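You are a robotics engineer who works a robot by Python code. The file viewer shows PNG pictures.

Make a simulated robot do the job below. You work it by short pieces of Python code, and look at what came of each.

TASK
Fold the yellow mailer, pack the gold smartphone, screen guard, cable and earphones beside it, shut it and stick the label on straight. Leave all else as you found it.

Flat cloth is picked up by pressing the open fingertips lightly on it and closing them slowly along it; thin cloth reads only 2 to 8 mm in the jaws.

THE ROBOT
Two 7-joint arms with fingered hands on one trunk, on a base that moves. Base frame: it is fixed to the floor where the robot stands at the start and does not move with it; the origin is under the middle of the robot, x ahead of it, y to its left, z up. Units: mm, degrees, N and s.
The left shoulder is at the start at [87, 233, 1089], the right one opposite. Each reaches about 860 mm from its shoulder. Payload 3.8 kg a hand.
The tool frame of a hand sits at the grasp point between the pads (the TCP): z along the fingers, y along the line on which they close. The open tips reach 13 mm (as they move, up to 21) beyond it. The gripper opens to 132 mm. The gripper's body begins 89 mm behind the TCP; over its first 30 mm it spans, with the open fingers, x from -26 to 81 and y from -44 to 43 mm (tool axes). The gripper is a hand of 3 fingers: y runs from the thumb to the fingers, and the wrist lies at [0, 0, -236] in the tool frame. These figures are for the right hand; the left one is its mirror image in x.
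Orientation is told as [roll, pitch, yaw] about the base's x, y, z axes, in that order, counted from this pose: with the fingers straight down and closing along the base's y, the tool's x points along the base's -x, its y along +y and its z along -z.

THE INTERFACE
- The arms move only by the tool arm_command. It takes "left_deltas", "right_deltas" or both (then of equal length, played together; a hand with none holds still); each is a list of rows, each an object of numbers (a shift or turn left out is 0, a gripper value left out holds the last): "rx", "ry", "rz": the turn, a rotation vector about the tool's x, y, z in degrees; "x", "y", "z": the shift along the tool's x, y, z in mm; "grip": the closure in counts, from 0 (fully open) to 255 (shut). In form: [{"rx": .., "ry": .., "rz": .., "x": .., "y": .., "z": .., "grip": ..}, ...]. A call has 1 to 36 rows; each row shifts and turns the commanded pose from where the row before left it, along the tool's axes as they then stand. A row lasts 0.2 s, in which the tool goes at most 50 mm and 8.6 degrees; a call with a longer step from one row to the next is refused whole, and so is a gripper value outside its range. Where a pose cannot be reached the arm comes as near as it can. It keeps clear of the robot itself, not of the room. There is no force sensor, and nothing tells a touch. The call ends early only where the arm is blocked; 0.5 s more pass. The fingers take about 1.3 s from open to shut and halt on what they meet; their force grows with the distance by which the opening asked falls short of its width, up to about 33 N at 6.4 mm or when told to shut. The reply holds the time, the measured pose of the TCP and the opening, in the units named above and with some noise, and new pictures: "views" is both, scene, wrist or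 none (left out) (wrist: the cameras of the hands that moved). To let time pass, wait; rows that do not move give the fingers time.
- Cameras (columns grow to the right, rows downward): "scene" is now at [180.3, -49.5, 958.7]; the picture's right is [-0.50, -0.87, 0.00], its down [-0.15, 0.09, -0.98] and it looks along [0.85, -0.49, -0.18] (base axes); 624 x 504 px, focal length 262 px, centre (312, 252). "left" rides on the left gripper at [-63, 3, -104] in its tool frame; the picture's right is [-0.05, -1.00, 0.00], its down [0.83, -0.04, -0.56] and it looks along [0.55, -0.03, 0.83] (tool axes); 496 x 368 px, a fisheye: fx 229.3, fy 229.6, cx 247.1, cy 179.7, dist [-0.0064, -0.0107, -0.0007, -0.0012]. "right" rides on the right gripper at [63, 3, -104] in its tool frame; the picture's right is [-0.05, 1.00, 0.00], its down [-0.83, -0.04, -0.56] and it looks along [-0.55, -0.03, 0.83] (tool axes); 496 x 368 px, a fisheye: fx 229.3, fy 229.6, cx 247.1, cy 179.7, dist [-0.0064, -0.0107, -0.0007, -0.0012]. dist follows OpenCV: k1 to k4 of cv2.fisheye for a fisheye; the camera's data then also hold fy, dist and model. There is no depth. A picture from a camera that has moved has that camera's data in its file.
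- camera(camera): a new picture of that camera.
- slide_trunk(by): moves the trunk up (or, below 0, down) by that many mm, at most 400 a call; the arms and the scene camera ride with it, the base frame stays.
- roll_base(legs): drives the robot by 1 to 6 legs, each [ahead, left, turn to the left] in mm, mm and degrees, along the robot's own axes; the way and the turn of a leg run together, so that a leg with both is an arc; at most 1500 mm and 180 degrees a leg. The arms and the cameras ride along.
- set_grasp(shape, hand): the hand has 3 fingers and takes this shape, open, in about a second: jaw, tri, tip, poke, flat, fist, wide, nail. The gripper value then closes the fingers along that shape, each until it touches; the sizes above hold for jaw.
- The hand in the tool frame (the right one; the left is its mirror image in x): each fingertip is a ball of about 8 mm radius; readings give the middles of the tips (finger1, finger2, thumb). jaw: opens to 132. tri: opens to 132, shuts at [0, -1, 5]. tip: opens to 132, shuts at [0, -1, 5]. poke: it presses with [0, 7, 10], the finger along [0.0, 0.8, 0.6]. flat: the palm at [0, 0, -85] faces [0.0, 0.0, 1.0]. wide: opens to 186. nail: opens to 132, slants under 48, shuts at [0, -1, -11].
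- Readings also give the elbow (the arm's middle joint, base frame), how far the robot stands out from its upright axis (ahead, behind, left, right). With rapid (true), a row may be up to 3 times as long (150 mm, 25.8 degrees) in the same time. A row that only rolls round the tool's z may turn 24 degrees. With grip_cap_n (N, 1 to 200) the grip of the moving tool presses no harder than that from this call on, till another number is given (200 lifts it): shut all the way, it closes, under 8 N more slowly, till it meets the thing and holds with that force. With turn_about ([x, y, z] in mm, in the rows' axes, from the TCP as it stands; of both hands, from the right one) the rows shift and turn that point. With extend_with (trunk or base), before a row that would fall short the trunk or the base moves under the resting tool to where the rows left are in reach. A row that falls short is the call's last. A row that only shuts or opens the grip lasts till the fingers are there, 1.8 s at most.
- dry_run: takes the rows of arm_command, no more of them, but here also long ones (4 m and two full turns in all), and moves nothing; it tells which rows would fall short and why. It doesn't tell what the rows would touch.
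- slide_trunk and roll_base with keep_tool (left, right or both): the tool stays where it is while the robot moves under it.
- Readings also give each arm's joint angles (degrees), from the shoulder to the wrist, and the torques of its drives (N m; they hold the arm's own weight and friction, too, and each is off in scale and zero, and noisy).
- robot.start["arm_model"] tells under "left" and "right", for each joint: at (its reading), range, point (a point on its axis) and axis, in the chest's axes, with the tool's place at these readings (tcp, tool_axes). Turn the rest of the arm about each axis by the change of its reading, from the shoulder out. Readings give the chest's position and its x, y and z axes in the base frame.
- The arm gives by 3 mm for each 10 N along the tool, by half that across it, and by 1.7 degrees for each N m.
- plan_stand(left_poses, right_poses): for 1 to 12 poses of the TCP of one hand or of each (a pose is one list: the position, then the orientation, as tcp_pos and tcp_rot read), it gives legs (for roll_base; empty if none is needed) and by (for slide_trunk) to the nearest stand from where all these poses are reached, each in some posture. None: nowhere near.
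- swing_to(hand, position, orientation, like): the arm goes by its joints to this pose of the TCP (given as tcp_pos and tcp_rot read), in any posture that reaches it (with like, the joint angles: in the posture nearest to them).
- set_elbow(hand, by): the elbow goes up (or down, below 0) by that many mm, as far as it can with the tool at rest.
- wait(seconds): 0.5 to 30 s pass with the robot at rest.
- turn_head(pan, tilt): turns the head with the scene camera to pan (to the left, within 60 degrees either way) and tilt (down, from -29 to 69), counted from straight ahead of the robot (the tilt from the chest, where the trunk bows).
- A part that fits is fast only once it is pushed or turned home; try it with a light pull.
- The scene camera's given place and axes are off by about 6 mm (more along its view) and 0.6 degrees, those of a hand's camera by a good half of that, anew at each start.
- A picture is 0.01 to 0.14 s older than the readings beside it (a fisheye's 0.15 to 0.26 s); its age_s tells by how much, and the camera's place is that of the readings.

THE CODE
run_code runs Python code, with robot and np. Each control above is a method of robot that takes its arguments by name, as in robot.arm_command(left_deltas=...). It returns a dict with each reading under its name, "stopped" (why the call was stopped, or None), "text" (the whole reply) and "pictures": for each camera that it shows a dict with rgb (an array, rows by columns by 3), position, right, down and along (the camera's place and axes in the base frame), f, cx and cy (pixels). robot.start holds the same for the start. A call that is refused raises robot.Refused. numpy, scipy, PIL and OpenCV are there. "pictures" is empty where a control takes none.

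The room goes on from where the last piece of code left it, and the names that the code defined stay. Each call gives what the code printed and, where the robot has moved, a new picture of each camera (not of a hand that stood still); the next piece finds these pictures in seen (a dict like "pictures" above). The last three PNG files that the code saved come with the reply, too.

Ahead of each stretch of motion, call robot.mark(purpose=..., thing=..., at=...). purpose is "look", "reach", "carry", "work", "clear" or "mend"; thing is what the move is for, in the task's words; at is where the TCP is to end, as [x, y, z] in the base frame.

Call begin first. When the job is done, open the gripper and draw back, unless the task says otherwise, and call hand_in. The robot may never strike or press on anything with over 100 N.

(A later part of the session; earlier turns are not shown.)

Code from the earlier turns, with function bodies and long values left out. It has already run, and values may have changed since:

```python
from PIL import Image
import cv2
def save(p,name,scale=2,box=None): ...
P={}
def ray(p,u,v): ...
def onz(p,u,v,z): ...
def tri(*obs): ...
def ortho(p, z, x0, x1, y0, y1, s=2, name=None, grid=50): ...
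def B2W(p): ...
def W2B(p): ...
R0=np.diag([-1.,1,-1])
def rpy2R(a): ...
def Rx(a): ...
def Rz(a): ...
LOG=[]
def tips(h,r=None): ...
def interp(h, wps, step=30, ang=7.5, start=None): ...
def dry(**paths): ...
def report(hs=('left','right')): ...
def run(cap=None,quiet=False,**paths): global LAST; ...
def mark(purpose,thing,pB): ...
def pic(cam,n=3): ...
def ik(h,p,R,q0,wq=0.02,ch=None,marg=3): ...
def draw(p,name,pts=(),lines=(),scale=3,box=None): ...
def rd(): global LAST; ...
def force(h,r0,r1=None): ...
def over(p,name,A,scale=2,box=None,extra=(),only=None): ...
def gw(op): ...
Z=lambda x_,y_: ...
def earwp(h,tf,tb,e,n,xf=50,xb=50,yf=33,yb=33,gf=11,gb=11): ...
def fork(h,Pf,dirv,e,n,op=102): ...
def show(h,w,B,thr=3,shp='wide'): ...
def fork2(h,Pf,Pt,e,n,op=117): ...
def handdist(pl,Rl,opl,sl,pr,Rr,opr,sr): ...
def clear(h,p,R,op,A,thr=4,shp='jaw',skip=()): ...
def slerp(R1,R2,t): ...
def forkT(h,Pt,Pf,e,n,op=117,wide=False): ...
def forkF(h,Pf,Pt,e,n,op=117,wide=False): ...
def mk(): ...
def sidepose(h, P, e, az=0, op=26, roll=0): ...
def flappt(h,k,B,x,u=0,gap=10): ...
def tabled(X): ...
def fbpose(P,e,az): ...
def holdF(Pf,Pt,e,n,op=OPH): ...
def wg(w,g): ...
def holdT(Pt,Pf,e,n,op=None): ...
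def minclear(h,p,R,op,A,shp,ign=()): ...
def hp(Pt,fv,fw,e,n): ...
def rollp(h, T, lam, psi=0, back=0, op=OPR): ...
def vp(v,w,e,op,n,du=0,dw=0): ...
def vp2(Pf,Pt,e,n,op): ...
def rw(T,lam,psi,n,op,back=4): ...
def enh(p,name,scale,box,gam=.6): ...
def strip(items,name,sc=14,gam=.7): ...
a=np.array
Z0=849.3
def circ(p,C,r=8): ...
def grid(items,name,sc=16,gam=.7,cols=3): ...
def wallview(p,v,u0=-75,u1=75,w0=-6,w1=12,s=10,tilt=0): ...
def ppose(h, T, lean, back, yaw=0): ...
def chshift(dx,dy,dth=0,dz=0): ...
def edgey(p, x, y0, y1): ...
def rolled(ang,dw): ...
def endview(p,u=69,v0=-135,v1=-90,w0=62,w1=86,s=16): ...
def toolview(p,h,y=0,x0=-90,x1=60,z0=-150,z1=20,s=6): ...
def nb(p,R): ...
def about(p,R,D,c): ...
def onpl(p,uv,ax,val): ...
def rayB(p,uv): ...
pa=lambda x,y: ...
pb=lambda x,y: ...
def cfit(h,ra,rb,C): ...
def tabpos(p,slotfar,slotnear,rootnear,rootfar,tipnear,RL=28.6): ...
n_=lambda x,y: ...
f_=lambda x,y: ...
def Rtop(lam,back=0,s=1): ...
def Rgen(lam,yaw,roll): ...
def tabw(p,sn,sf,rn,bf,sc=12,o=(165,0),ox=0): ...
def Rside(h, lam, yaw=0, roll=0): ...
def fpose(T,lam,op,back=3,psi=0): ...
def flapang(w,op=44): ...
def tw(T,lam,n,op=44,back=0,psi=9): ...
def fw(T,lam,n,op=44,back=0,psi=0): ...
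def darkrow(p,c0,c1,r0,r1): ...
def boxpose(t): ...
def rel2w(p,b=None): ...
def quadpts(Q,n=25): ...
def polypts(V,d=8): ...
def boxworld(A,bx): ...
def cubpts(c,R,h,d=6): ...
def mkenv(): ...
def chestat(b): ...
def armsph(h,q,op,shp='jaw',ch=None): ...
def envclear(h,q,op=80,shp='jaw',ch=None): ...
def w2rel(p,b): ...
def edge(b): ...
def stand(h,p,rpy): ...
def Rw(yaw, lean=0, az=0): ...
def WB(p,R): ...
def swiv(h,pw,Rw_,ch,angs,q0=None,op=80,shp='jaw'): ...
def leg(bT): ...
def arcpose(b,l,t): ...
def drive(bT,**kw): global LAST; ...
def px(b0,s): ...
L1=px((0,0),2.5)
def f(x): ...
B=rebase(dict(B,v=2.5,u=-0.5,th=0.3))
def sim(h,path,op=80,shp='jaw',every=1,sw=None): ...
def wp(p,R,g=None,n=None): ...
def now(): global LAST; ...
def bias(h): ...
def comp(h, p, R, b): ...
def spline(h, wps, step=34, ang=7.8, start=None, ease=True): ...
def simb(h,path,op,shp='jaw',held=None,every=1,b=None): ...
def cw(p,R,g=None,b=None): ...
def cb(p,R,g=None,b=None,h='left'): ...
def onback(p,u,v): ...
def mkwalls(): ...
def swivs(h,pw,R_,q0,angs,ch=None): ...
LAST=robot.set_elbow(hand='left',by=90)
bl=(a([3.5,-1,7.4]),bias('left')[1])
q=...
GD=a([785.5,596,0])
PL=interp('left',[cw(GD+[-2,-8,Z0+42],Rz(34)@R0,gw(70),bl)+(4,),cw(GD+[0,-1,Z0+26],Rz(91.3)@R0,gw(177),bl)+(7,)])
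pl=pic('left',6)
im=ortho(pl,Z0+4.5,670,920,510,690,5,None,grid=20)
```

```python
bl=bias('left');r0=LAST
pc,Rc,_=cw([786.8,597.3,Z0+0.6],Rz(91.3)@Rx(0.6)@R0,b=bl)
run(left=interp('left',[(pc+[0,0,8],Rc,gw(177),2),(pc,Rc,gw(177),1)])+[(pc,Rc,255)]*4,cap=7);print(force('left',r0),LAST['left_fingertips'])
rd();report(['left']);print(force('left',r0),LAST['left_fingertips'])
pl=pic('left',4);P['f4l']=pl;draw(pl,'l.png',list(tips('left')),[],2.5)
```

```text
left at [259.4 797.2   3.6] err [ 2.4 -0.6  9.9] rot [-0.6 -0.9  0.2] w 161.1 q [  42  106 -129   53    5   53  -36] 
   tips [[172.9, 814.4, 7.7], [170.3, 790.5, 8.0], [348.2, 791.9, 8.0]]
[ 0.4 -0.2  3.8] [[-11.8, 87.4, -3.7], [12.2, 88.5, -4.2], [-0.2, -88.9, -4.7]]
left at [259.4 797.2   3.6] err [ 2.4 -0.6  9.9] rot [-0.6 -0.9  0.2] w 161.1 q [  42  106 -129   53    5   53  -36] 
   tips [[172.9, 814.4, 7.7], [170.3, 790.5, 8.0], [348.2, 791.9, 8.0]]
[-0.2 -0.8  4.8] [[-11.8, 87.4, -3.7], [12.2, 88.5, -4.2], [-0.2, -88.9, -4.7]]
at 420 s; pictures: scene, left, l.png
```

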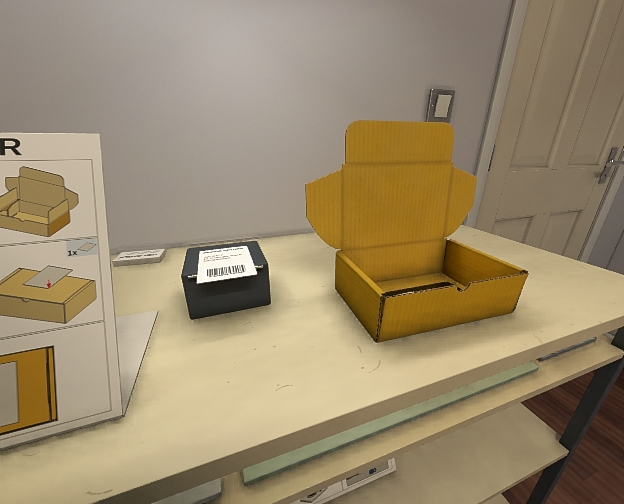

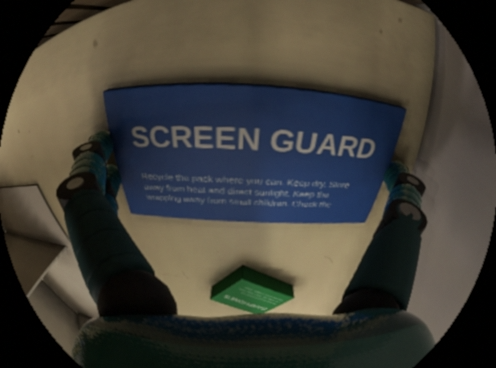

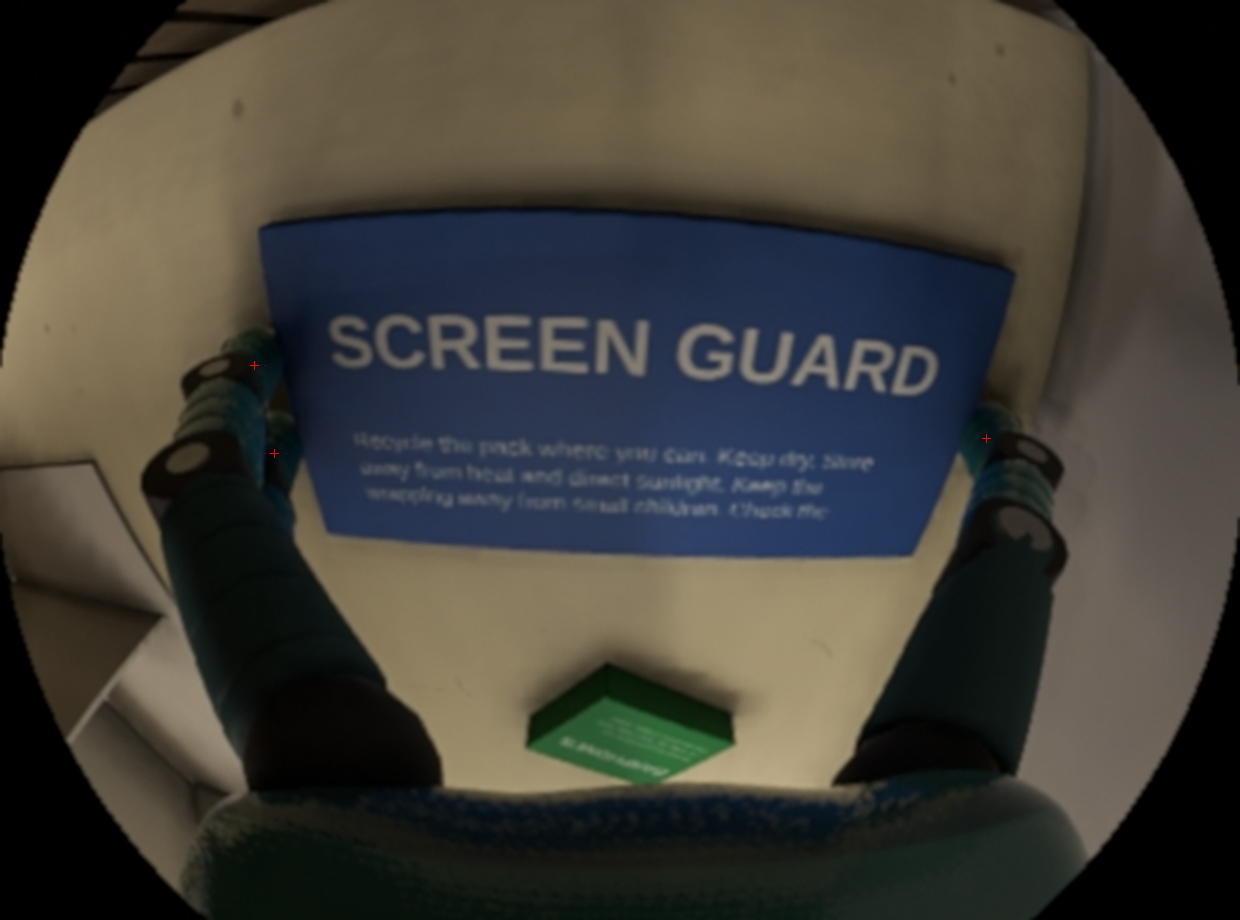

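```python
run(left=interp('left',[(pc+[0,0,8],Rc,255,2),(pc+[0,0,18],Rc,255,1)]),cap=7);print(force('left',r0),LAST['left_fingertips'])
pl=pic('left',4);P['f5l']=pl;draw(pl,'l.png',list(tips('left')),[],2.5)
```

```text
left at [260.3 796.2  18.2] err [ 3.3 -1.6  6.5] rot [-0.7 -0.7  0.3] w 160.6 q [  44  108 -128   54    0   54  -34] 
   tips [[173.8, 813.2, 22.4], [171.3, 789.3, 22.8], [349.4, 791.0, 21.5]]
[-0.2 -0.3  0.6] [[-11.8, 87.4, -3.7], [12.2, 88.5, -4.2], [-0.1, -89.2, -3.8]]
at 421 s; pictures: scene, left, l.png
```

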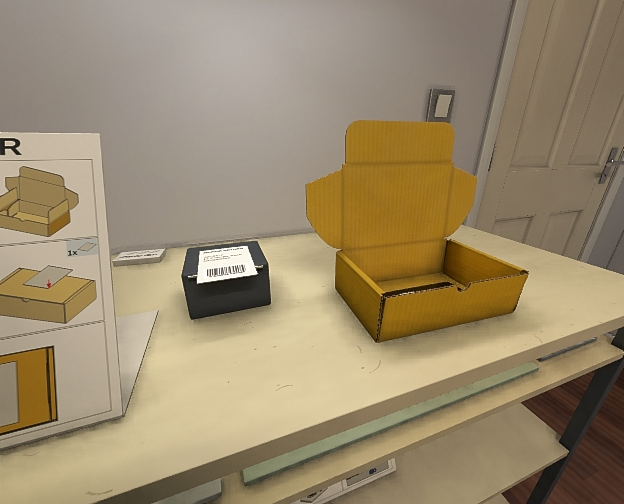

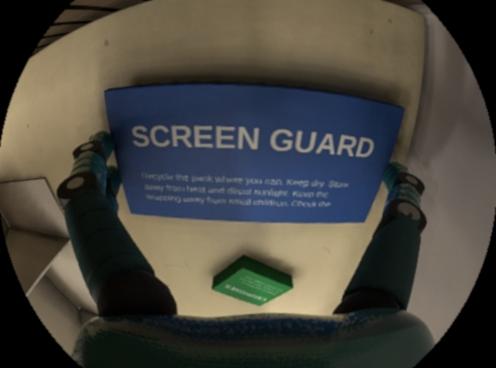

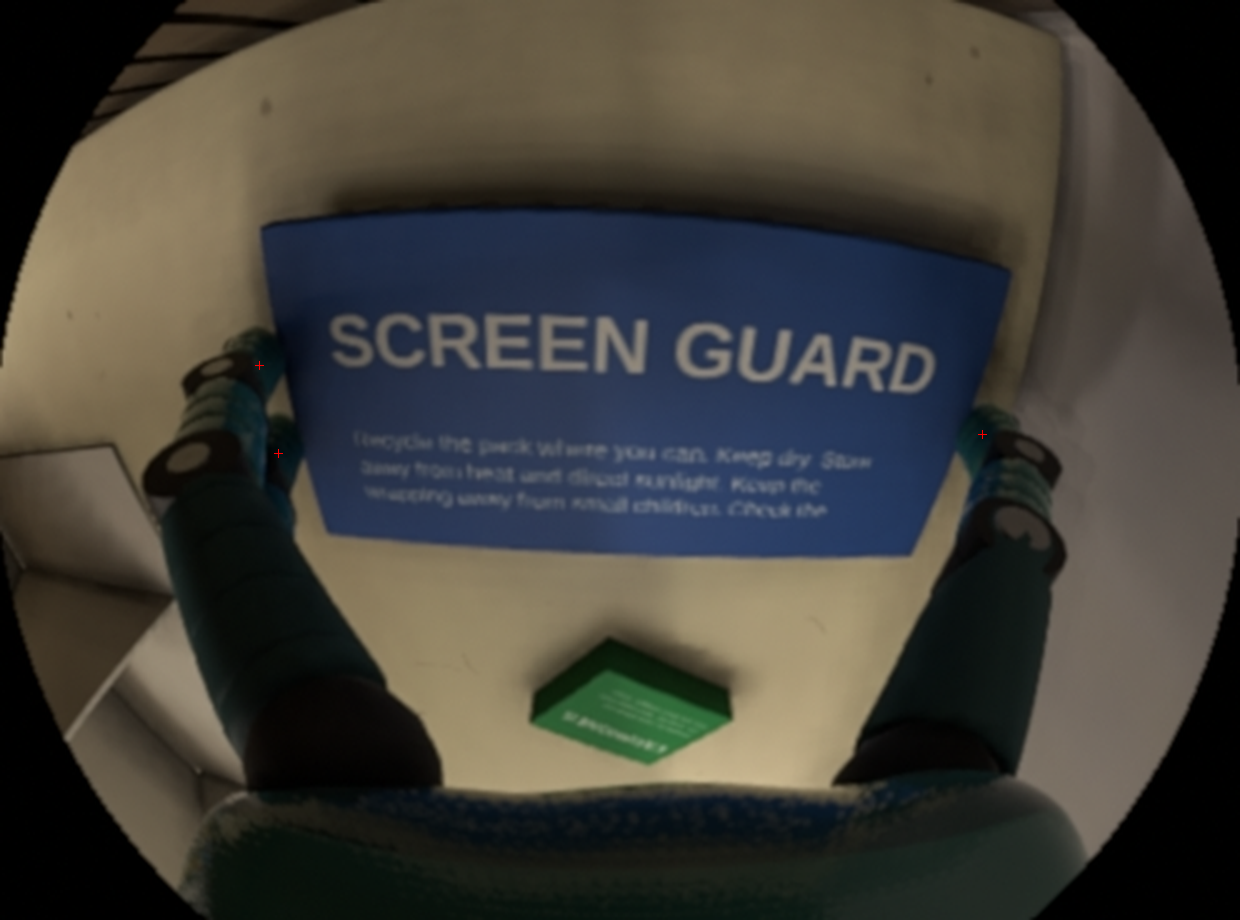

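```python
E8,E9,F3,F5=P['e8l'],P['e9l'],P['f3l'],P['f5l']
cs={'W':[(E8,L1(853,262)),(E9,L1(957,388)),(F3,L1(618,637)),(F5,L1(608,670))],
'N':[(E8,L1(924,168)),(E9,L1(1073,263)),(F3,L1(737,688)),(F5,L1(731,719))],
'E':[(E8,L1(981,236)),(E9,L1(1118,359)),(F3,L1(655,736)),(F5,L1(650,765))],
'S':[(E8,L1(908,316)),(E9,L1(1013,468)),(F3,L1(541,692)),(F5,L1(532,720))]}
G={}
for k,v in cs.items():
    G[k],e=tri(*[(p,*uv) for p,uv in v]);print(k,G[k],e,'F5 only',onz(F5,*v[-1][1],Z0+14))
print('bottom W',onz(F5,*L1(610,638),Z0),onz(F3,*L1(620,606),Z0),onz(E9,*L1(937,371),Z0))
b_=onz(F5,*L1(610,638),Z0);o,d=ray(F5,*L1(608,670));t=np.linalg.norm((b_-o)[:2])/np.linalg.norm(d[:2]);print('height',(o+d*t)[2]-Z0)
print(np.mean(list(G.values()),0))
```

```text
W [787.1 498.4 864. ] [2.7, 2.6, 2.4, 2.4] F5 only [788.8 494.1 863.3]
N [836.4 468.4 865.3] [2.1, 2.4, 2.2, 2.4] F5 only [839.3 460.4 863.3]
E [809.7 428.2 865.5] [2.4, 2.3, 2.6, 2.7] F5 only [811.8 417.6 863.3]
S [761.  461.2 864.7] [2.6, 2.5, 2.2, 1.8] F5 only [761.1 455.3 863.3]
bottom W [789.3 494.4 849.3] [788.3 501.3 849.3] [784.5 499.9 849.3]
height 14.182828510063928
[798.6 464.  864.9]
at 421 s; pictures: none, as the robot has not moved
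```

```python
bl=bias('left');r0=LAST;Rg=Rz(91.3)@Rx(0.6)@R0
PL=spline('left',[cw([788,585,Z0+27],Rg,255,bl),cw([798,475,Z0+27],Rg,255,bl),cw([799,462,Z0+23],Rg,255,bl)],step=24)+[cw([799,462,Z0+17.8],Rg,255,bl)]
simb('left',PL,161,every=2)
robot.mark(purpose='mend',thing='screen guard',at=[799,462,867])
run(left=PL,cap=7);print(force('left',r0),LAST['left_fingertips'],LAST['left_elbow'])
pl=pic('left',4);P['f6l']=pl;draw(pl,'l.png',list(tips('left')),[],2.5)
```

```text
0 [788 586 876] [  46  110 -126   57   -6   53  -30] 0.0 el [ 574  451 1268] {'card': (90, 'fbtip'), 'disp': (347, 'upper'), 'box': (434, 'upper'), 'wall': (19, 'thtip')} 
2 [793 532 876] [  50  115 -116   67  -24   50  -14] 0.0 el [ 564  455 1286] {'card': (88, 'fbtip'), 'disp': (347, 'block'), 'box': (435, 'upper'), 'wall': (21, 'thtip')} 
4 [798 475 876] [  52  116 -108   74  -38   49    1] 0.0 el [ 562  455 1292] {'card': (85, 'fbtip'), 'disp': (293, 'block'), 'box': (435, 'upper'), 'wall': (23, 'thtip')} 
6 [799 462 867] [  52  115 -107   75  -39   48    3] 0.0 el [ 566  451 1288] {'card': (83, 'fbtip'), 'disp': (279, 'block'), 'box': (435, 'upper'), 'wall': (24, 'thtip')} 
left at [259.2 660.5  19.4] err [ 3.4 -1.6  8.1] rot [-0.8 -0.4 -0.1] w 159.6 q [  52  115 -107   75  -39   49    3] 
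   tips [[172.9, 678.6, 24.5], [170.1, 654.7, 25.0], [348.2, 654.2, 21.8]]
[-0.1  3.1  0.5] [[-11.8, 87.4, -3.7], [12.2, 88.5, -4.2], [-0.1, -89.2, -3.8]] [564.6, 449.5, 1286.9]
at 424 s; pictures: scene, left, l.png
```

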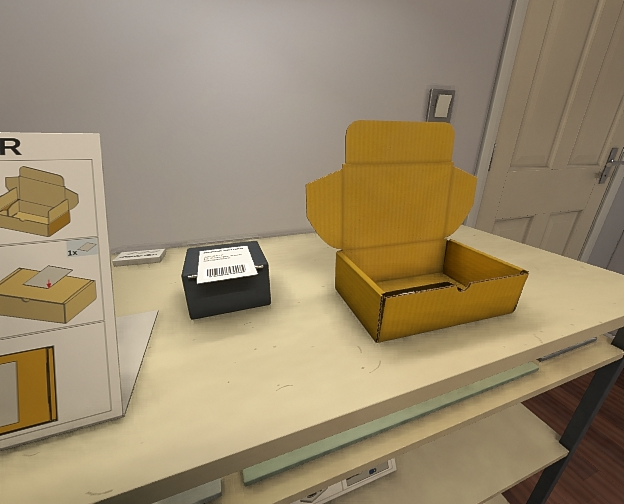

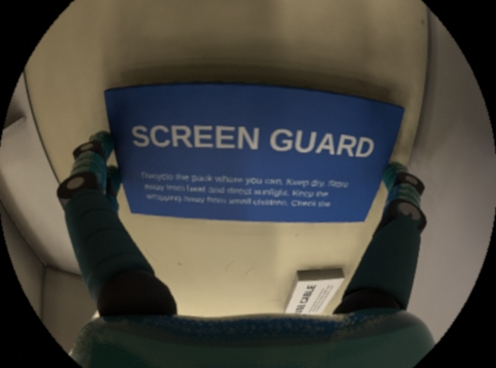

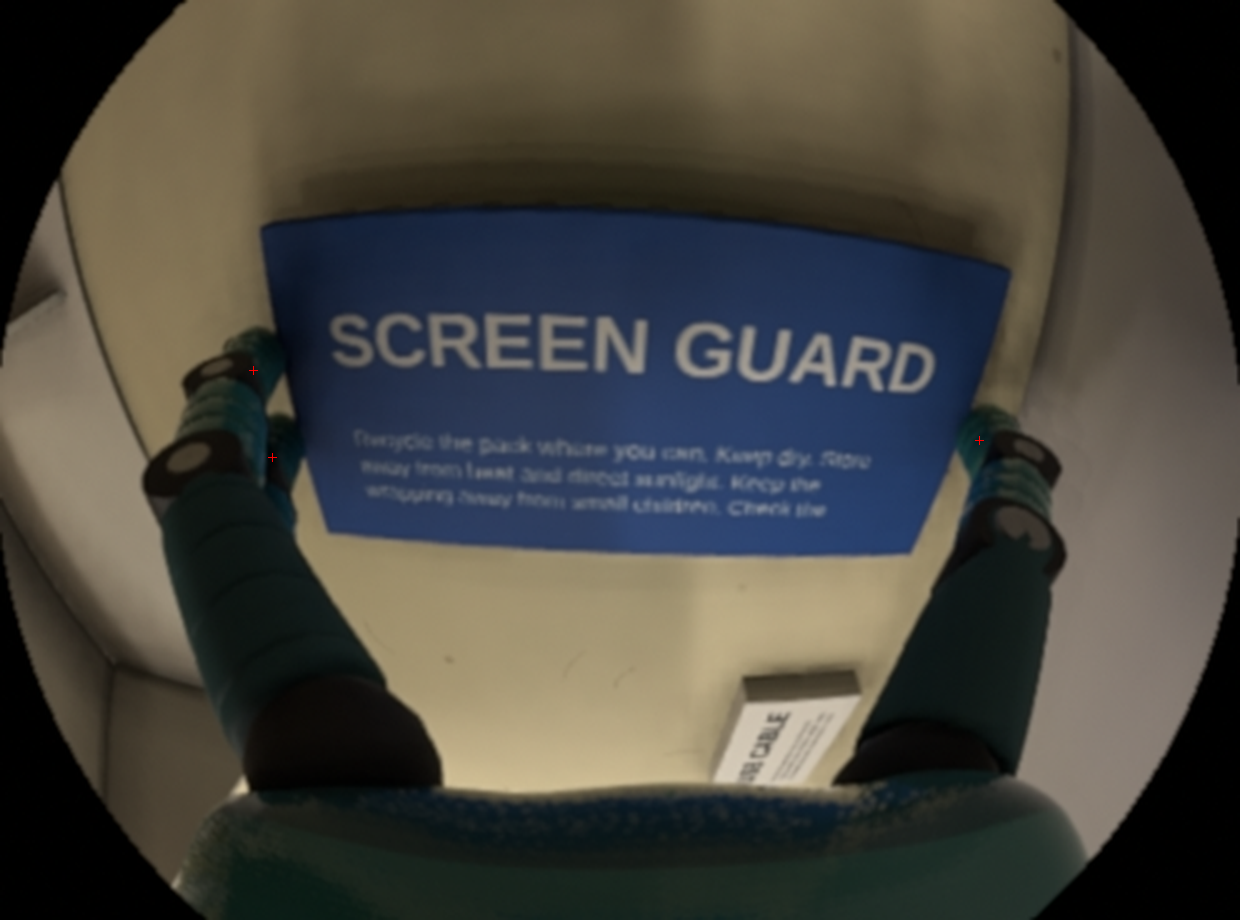

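```python
bl=bias('left');r0=LAST;Rg=Rz(91.3)@Rx(0.2)@R0
c1=cw([799,462,Z0+16.5],Rg,255,bl);c2=cw([799,462,Z0+9.6],Rg,255,bl)
PL=[c1,(c1[0],c1[1],gw(174)),(c1[0],c1[1],gw(174)),((c1[0]+c2[0])/2,c2[1],gw(174)),(c2[0],c2[1],gw(174)),(c2[0],c2[1],gw(174))]+[c2]*4
run(left=PL,cap=8);rd();report(['left']);print(force('left',r0),LAST['left_fingertips'],LAST['left_elbow'])
pl=pic('left',4);P['f7l']=pl;draw(pl,'l.png',list(tips('left')),[],2.5)
```

```text
left at [259.6 660.6   9.1] err [ 4.  -1.5  7.6] rot [-1.  -0.3  0.1] w 164.6 q [  51  114 -107   75  -38   46    3] 
   tips [[170.8, 678.2, 14.6], [169.0, 654.3, 14.9], [350.5, 655.4, 14.3]]
left at [259.5 660.6   9.1] err [ 3.9 -1.5  7.6] rot [-1.  -0.3  0.1] w 164.6 q [  51  114 -107   75  -38   46    3] 
   tips [[170.7, 678.2, 14.6], [168.9, 654.3, 14.9], [350.4, 655.4, 14.3]]
[0.4 0.4 1.7] [[-12.1, 89.8, -5.1], [11.9, 90.1, -5.3], [-0.4, -91.0, -5.7]] [567.0, 450.1, 1285.7]
at 427 s; pictures: scene, left, l.png
```

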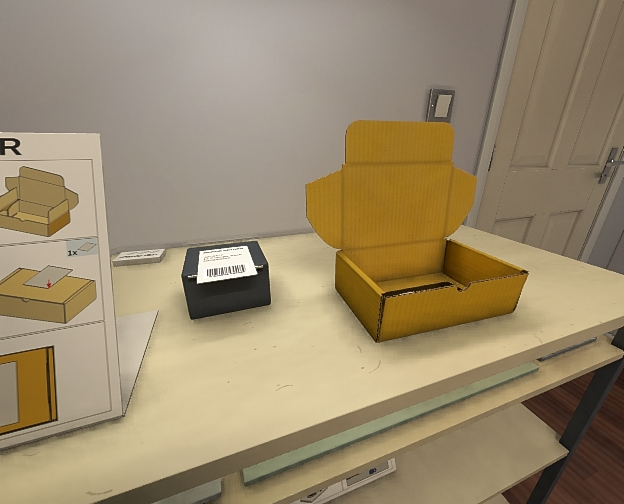

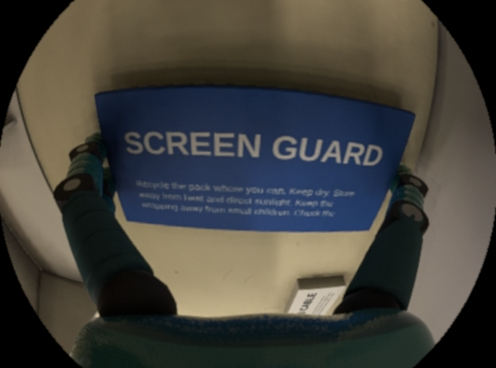

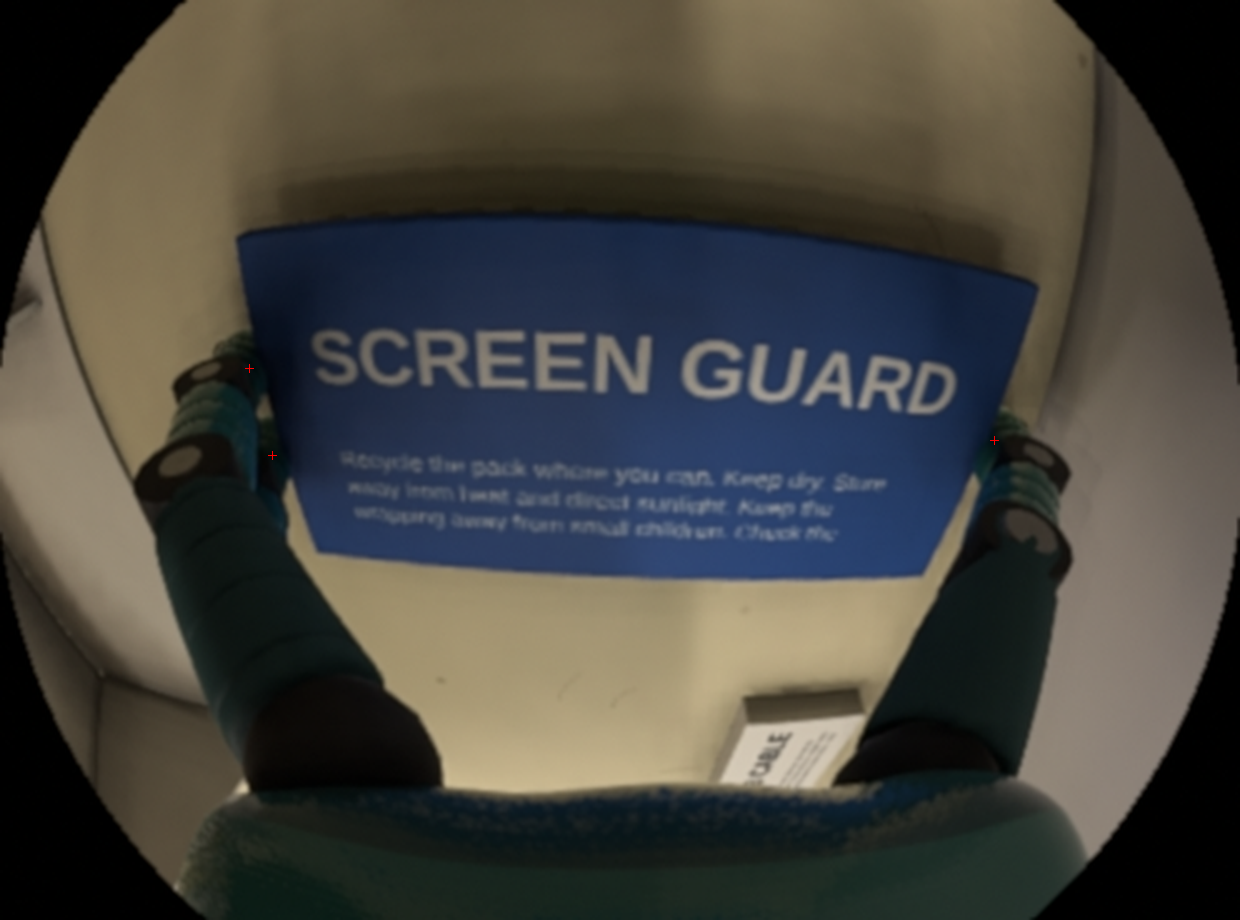

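```python
bl=bias('left');bm=(a([2,-0.5,9]),bl[1])
heldG=cubpts(a([0,0,-7]),np.eye(3),a([43,83,2]))
Rv1=Rx(0.2)@R0
PL=spline('left',[cw([798,455,Z0+45],Rz(91)@Rv1,255,bl),cw([785,340,975],Rz(88)@Rv1,None,bl),cw([750,130,1045],Rz(75)@Rv1,None,bm),cw([640,45,1060],Rz(58)@Rv1,None,bm),cw([550,-70,1030],Rz(30)@Rv1,None,bm),cb([-20,0,135],Rv1,None,bm),cb([-14,0,98],Rv1,None,bm)],step=33)
simb('left',PL,165,'wide',heldG,b=bm);dry(left=PL)
```

```text
0 [797 461 877] [  52  116 -105   77  -41   49    4] 0.0 el [ 560  455 1295] {'card': (82, 'fbtip'), 'disp': (279, 'block'), 'box': (435, 'upper'), 'wall': (24, 'thtip')} {'card': 93, 'disp': 269, 'box': 474, 'wall': 36}
1 [795 451 905] [  52  120 -101   80  -45   52    8] 0.0 el [ 548  462 1308] {'card': (92, 'fbtip'), 'disp': (277, 'block'), 'box': (435, 'upper'), 'wall': (27, 'thtip')} {'card': 103, 'disp': 260, 'box': 461, 'wall': 38}
2 [793 430 927] [ 53 122 -96  83 -50  55  13] 0.0 el [ 540  465 1318] {'card': (97, 'fbtip'), 'disp': (264, 'fbL1'), 'box': (435, 'upper'), 'wall': (33, 'thtip')} {'card': 107, 'disp': 240, 'box': 438, 'wall': 43}
3 [790 401 947] [ 53 124 -90  87 -54  59  19] 0.0 el [ 535  466 1324] {'card': (98, 'fbtip'), 'disp': (239, 'fbL0'), 'box': (415, 'block'), 'wall': (40, 'thtip')} {'card': 109, 'disp': 213, 'box': 408, 'wall': 49}
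4 [786 369 963] [ 54 124 -85  90 -58  62  25] 0.0 el [ 534  466 1327] {'card': (98, 'fbtip'), 'disp': (211, 'fbtip'), 'box': (384, 'block'), 'wall': (47, 'thtip')} {'card': 108, 'disp': 184, 'box': 376, 'wall': 57}
5 [783 338 978] [ 55 123 -80  93 -61  65  30] 0.0 el [ 536  463 1326] {'card': (97, 'fbtip'), 'disp': (187, 'fbtip'), 'box': (356, 'block'), 'wall': (55, 'thtip')} {'card': 107, 'disp': 160, 'box': 346, 'wall': 64}
6 [779 308 991] [ 56 122 -76  95 -63  69  34] 0.0 el [ 542  460 1323] {'card': (97, 'fbtip'), 'disp': (167, 'fbtip'), 'box': (328, 'block'), 'wall': (63, 'thtip')} {'card': 105, 'disp': 139, 'box': 317, 'wall': 70}
7 [ 777  275 1003] [ 58 120 -72  96 -66  73  38] 0.0 el [ 550  453 1317] {'card': (96, 'fbtip'), 'disp': (147, 'fbtip'), 'box': (300, 'block'), 'wall': (71, 'thtip')} {'card': 107, 'disp': 121, 'box': 287, 'wall': 77}
8 [ 773  241 1015] [ 60 117 -68  96 -68  77  41] 0.0 el [ 562  444 1309] {'card': (92, 'fbL1'), 'disp': (130, 'fbtip'), 'box': (271, 'block'), 'wall': (79, 'thtip')} {'card': 103, 'disp': 109, 'box': 255, 'wall': 83}
9 [ 769  208 1025] [ 63 113 -65  96 -70  81  44] 0.0 el [ 575  431 1299] {'card': (81, 'fbL1'), 'disp': (119, 'fbtip'), 'box': (244, 'block'), 'wall': (88, 'thtip')} {'card': 91, 'disp': 107, 'box': 223, 'wall': 91}
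10 [ 764  176 1034] [ 65 109 -63  96 -72  85  47] 0.0 el [ 588  416 1290] {'card': (69, 'fbL1'), 'disp': (114, 'fbtip'), 'box': (218, 'fbL1'), 'wall': (99, 'thtip')} {'card': 85, 'disp': 113, 'box': 193, 'wall': 100}
11 [ 757  148 1041] [ 68 105 -62  96 -74  88  50] 0.0 el [ 599  401 1282] {'card': (65, 'fbL1'), 'disp': (115, 'fbtip'), 'box': (194, 'fbL1'), 'wall': (111, 'thtip')} {'card': 81, 'disp': 120, 'box': 165, 'wall': 111}
12 [ 746  124 1046] [ 70 102 -61  96 -75  90  51] 0.0 el [ 607  388 1277] {'card': (59, 'fcL1'), 'disp': (119, 'fbtip'), 'box': (175, 'fbL1'), 'wall': (125, 'thtip')} {'card': 75, 'disp': 126, 'box': 141, 'wall': 124}
13 [ 726  103 1051] [ 71 100 -60  99 -75  91  53] 0.0 el [ 611  379 1274] {'card': (50, 'fcL0'), 'disp': (122, 'fbtip'), 'box': (164, 'fbL1'), 'wall': (152, 'thtip')} {'card': 62, 'disp': 129, 'box': 117, 'wall': 147}
14 [ 697   84 1056] [ 73  99 -59 104 -75  92  55] 0.0 el [ 615  371 1273] {'card': (44, 'fctip'), 'disp': (126, 'fbtip'), 'box': (135, 'thL0'), 'wall': (186, 'thtip')} {'card': 46, 'disp': 133, 'box': 89, 'wall': 178}
15 [ 666   65 1059] [ 75  96 -58 109 -75  93  58] 0.0 el [ 619  359 1271] {'card': (52, 'fctip'), 'disp': (130, 'fctip'), 'box': (96, 'thtip'), 'wall': (222, 'thtip')} {'card': 40, 'disp': 136, 'box': 59, 'wall': 212}
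16 [ 639   44 1060] [ 77  93 -57 111 -75  94  61] 0.0 el [ 626  341 1267] {'card': (71, 'fctip'), 'disp': (134, 'fctip'), 'box': (59, 'thtip'), 'wall': (255, 'thtip')} {'card': 54, 'disp': 137, 'box': 35, 'wall': 242}
17 [ 614   21 1057] [ 78  88 -57 113 -76  95  61] 0.0 el [ 632  317 1260] {'card': (90, 'fctip'), 'disp': (137, 'fctip'), 'box': (25, 'thtip'), 'wall': (253, 'upper')} {'card': 73, 'disp': 135, 'box': 29, 'wall': 273}
18 [ 587   -4 1051] [ 80  83 -58 114 -77  96  61] 0.0 el [ 638  288 1252] {'card': (95, 'upper'), 'disp': (140, 'fctip'), 'box': (23, 'thtip'), 'wall': (251, 'upper')} {'card': 96, 'disp': 128, 'box': 24, 'wall': 307}
19 [ 564  -30 1043] [ 81  77 -59 114 -79  96  60] 0.0 el [ 640  257 1244] {'card': (89, 'upper'), 'disp': (142, 'fctip'), 'box': (53, 'thtip'), 'wall': (253, 'upper')} {'card': 120, 'disp': 124, 'box': 29, 'wall': 338}
20 [ 551  -57 1034] [ 82  71 -60 111 -81  96  56] 0.0 el [ 640  226 1235] {'card': (84, 'upper'), 'disp': (140, 'fctip'), 'box': (75, 'thtip'), 'wall': (257, 'upper')} {'card': 144, 'disp': 123, 'box': 49, 'wall': 360}
21 [ 552  -85 1026] [ 83  66 -61 106 -83  96  50] 0.0 el [ 636  199 1228] {'card': (78, 'upper'), 'disp': (131, 'fctip'), 'box': (84, 'thtip'), 'wall': (264, 'upper')} {'card': 169, 'disp': 120, 'box': 55, 'wall': 369}
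22 [ 557 -123 1019] [ 85  60 -63  97 -86  96  42] 0.0 el [ 628  164 1221] {'card': (73, 'upper'), 'disp': (131, 'fctip'), 'box': (63, 'cam'), 'wall': (277, 'upper')} {'card': 206, 'disp': 122, 'box': 58, 'wall': 374}
23 [ 564 -164 1012] [ 87  53 -65  86 -88  96  33] 0.0 el [ 615  128 1216] {'card': (76, 'upper'), 'disp': (143, 'fctip'), 'box': (53, 'cam'), 'wall': (295, 'upper')} {'card': 248, 'disp': 140, 'box': 60, 'wall': 379}
24 [ 571 -199 1003] [ 88  47 -66  76 -90  95  23] 0.0 el [ 599   96 1211] {'card': (87, 'upper'), 'disp': (159, 'fctip'), 'box': (46, 'cam'), 'wall': (314, 'upper')} {'card': 286, 'disp': 157, 'box': 61, 'wall': 383}
25 [ 577 -219  990] [ 88  43 -67  69 -91  94  15] 0.0 el [ 588   79 1206] {'card': (94, 'upper'), 'disp': (164, 'fctip'), 'box': (39, 'cam'), 'wall': (314, 'upper')} {'card': 310, 'disp': 167, 'box': 61, 'wall': 385}
26 [ 582 -220  966] [ 87  43 -68  68 -92  92  12] 0.0 el [ 587   78 1194] {'card': (87, 'upper'), 'disp': (154, 'fctip'), 'box': (31, 'cam'), 'wall': (313, 'upper')} {'card': 312, 'disp': 159, 'box': 52, 'wall': 378}
27 [ 585 -220  947] [ 85  42 -68  67 -93  90  11] 0.0 el [ 587   78 1185] {'card': (81, 'upper'), 'disp': (149, 'fctip'), 'box': (25, 'cam'), 'wall': (313, 'upper')} {'card': 312, 'disp': 154, 'box': 35, 'wall': 375}
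every row is in reach
left fingertips at the last pose, as now bent (base frame): [[588.0, -129.0, 954.0], [564.0, -131.0, 954.0], [591.0, -311.0, 951.0]]
at 427 s; pictures: scene
```

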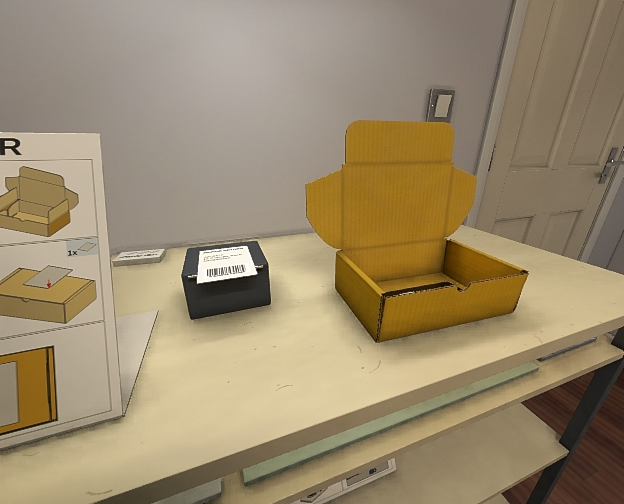

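```python
PL=spline('left',[cw([798,455,Z0+45],Rz(91)@Rv1,255,bl),cw([785,340,980],Rz(88)@Rv1,None,bl),cw([752,125,1055],Rz(75)@Rv1,None,bm),cw([640,42,1075],Rz(58)@Rv1,None,bm),cw([548,-70,1040],Rz(30)@Rv1,None,bm),cb([-20,0,135],Rv1,None,bm),cb([-14,0,98],Rv1,None,bm)],step=33)
mark('carry','screen guard',[-10,0,10])
run(left=PL,cap=8);print(LAST['left_elbow'],LAST['left_fingertips'])
pl=pic('left',5);P['f8l']=pl;save(pl,'l.png',2.5)
ps=pic('scene',5);P['f8s']=ps;over(ps,'s.png',B,4,(290,60,560,360))
print('wall tops',[W2B(onz(pl,*L1(*uv),Z0+72)).round(1) for uv in[(243,30),(262,30),(1048,92),(1062,100)]])
```

```text
left at [-16.7  -0.1 103.7] err [-0.7 -0.6 14.7] rot [-0.7 -0.5 -0.2] w 164.1 q [ 83  41 -64  68 -96  94  11] 
   tips [[-4.2, 89.6, 109.6], [-28.0, 89.0, 109.4], [-17.0, -90.6, 108.5]]
[585.5, 76.5, 1173.2] [[-12.1, 89.8, -5.1], [11.7, 89.1, -5.0], [-0.1, -90.4, -5.6]]
wall tops [array([ 79.5, 109.3,  72. ]), array([ 77.6, 102.6,  72. ]), array([  76.2, -109.8,   72. ]), array([  75.8, -115.9,   72. ])]
at 433 s; pictures: scene, left, l.png, s.png
```

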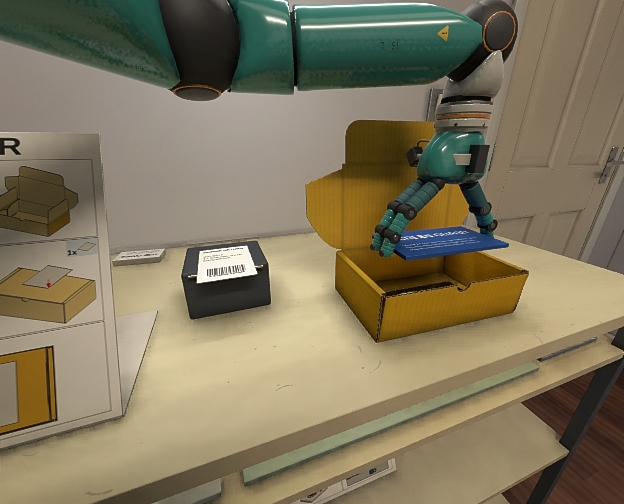

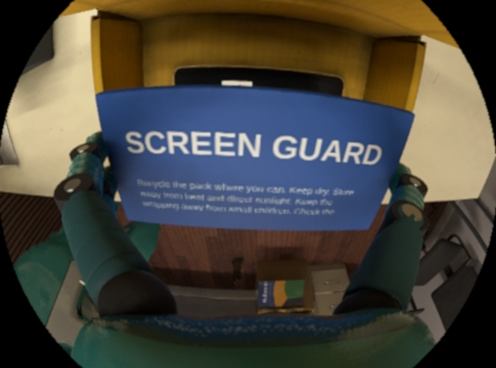

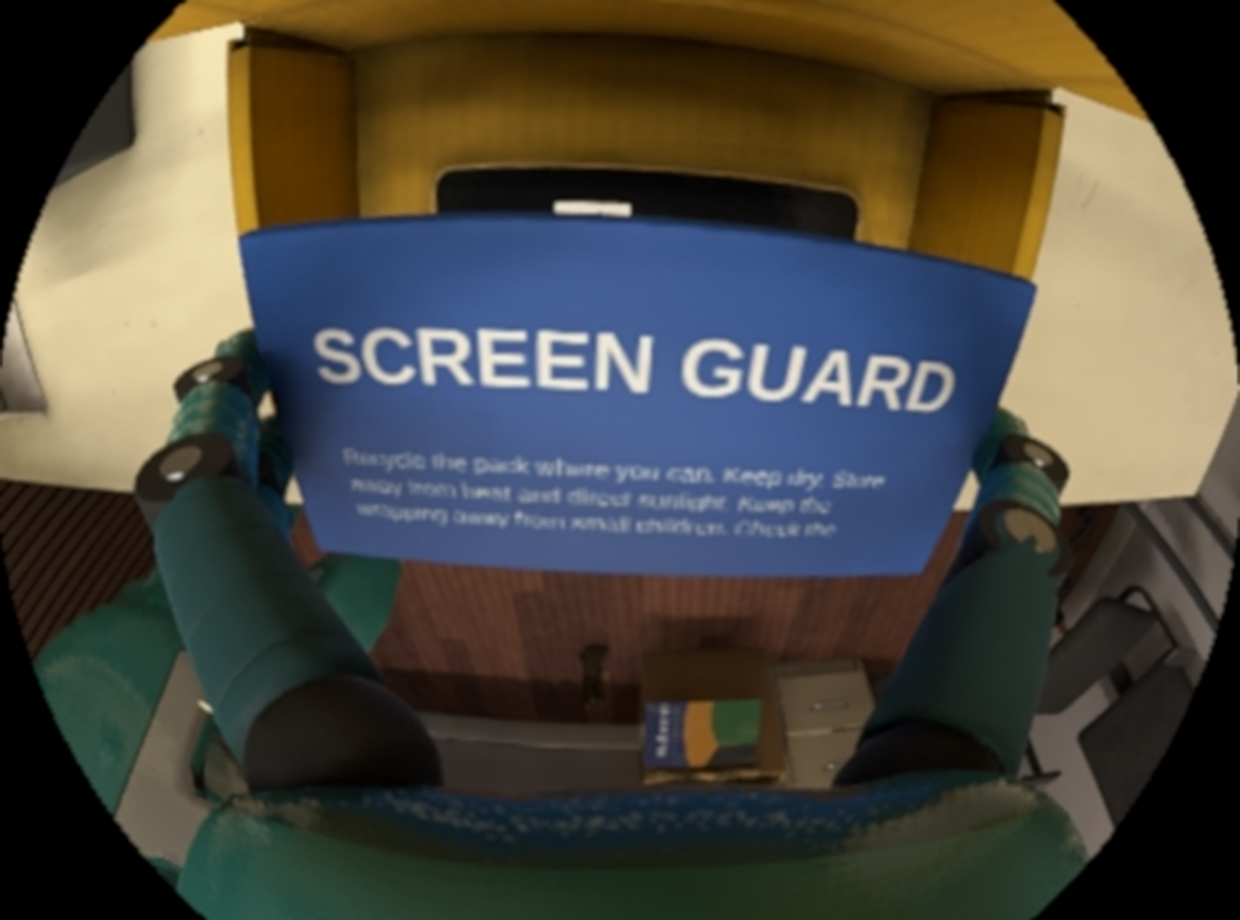

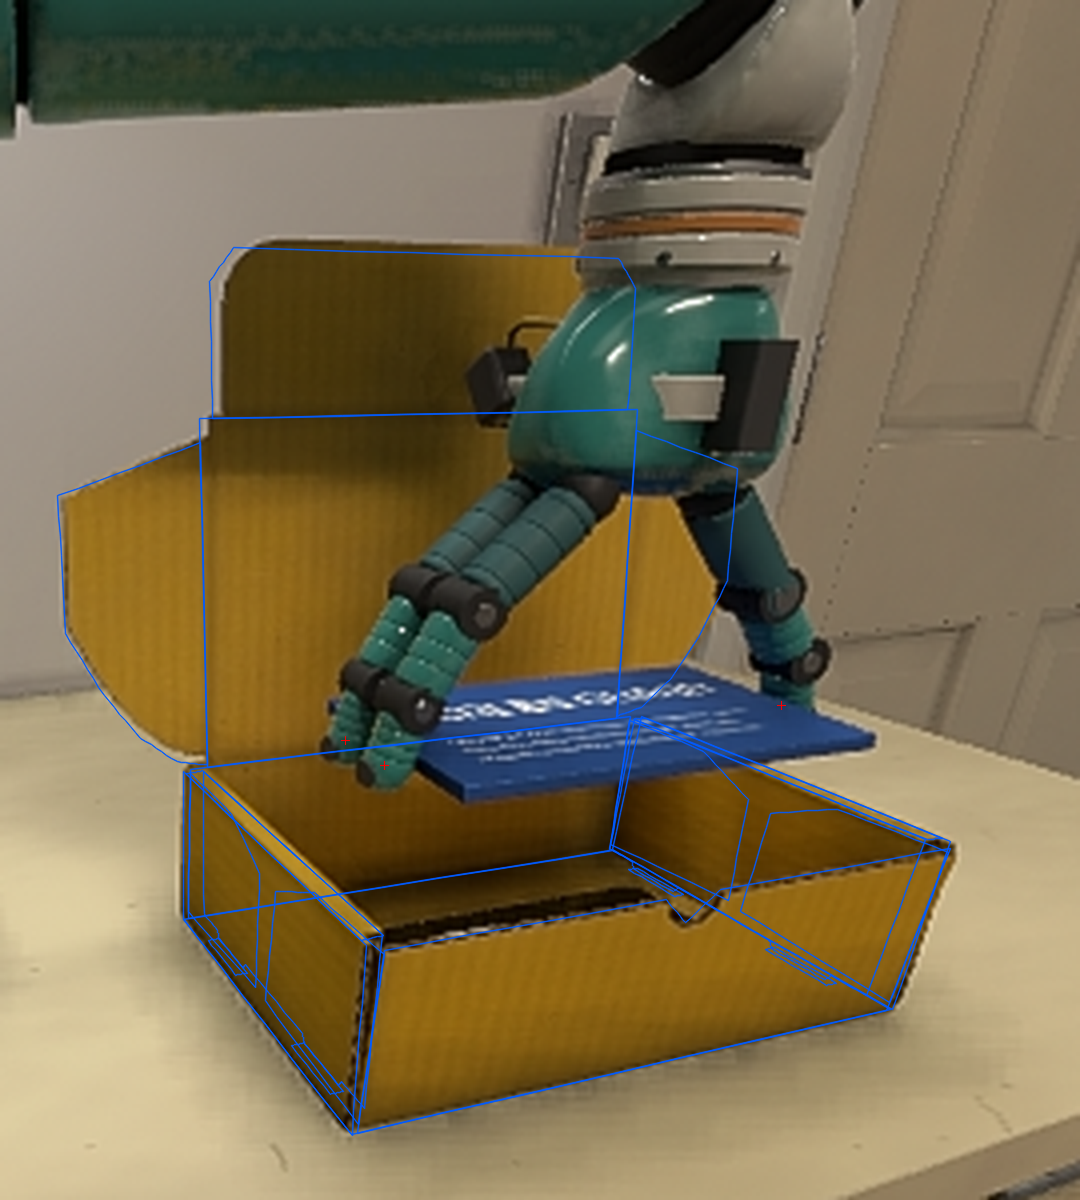

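```python
W=[W2B(onz(pl,*L1(*uv),Z0+72)) for uv in[(229,70),(249,70),(1043,130),(1061,130),(239,220),(257,220),(1016,265),(1035,265)]];print(np.round(W,1))
vc=np.mean([w[1] for w in W]);print(vc)
bl=bias('left');r0=LAST
vc=float(np.clip(vc,-4,2))
pc,Rc,_=cb([-10.5,vc+0.3,7.5],Rv1,b=bl)
PL=interp('left',[(pc+[-2,0,58],Rc,255,2),(pc+[0,0,12],Rc,255,2),(pc,Rc,255,2)])
simb('left',PL,165,every=5)
run(left=PL,cap=8);print(force('left',r0),LAST['left_fingertips'],LAST['left_elbow'])
pl=pic('left',5);P['f9l']=pl;save(pl,'l.png',2.5)
ps=pic('scene',5);over(ps,'s.png',B,4,(290,60,560,360))
```

```text
[[  68.6  114.1   72. ]
 [  66.7  106.9   72. ]
 [  63.8 -109.3   72. ]
 [  66.3 -116.7   72. ]
 [  23.9  114.2   72. ]
 [  23.   107.6   72. ]
 [  21.2 -108.4   72. ]
 [  22.8 -116.1   72. ]]
-0.9568719426926826
0 [ 584 -220  934] [ 82  41 -64  67 -97  92  11] 0.0 el [ 585   77 1166] {'card': (71, 'upper'), 'disp': (147, 'fctip'), 'box': (16, 'thtip'), 'wall': (313, 'upper')} 
5 [ 589 -220  857] [  76   37  -67   62 -101   85    8] 0.0 el [ 577   76 1128] {'card': (59, 'upper'), 'disp': (145, 'fctip'), 'box': (3, 'thtip'), 'wall': (312, 'upper')} 
left at [-10.2  -1.5   7.7] err [-0.4 -1.4 14.9] rot [-0.9 -0.6 -0.3] w 164.1 q [  76   37  -67   62 -101   84    8] 
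   tips [[1.9, 87.6, 12.6], [-21.7, 87.6, 12.7], [-10.3, -91.9, 13.3]]
[ 0.5 -0.5  0.3] [[-11.9, 89.1, -4.9], [11.7, 89.1, -5.0], [-0.1, -90.4, -5.6]] [579.1, 75.6, 1127.9]
at 435 s; pictures: scene, left, l.png, s.png
```

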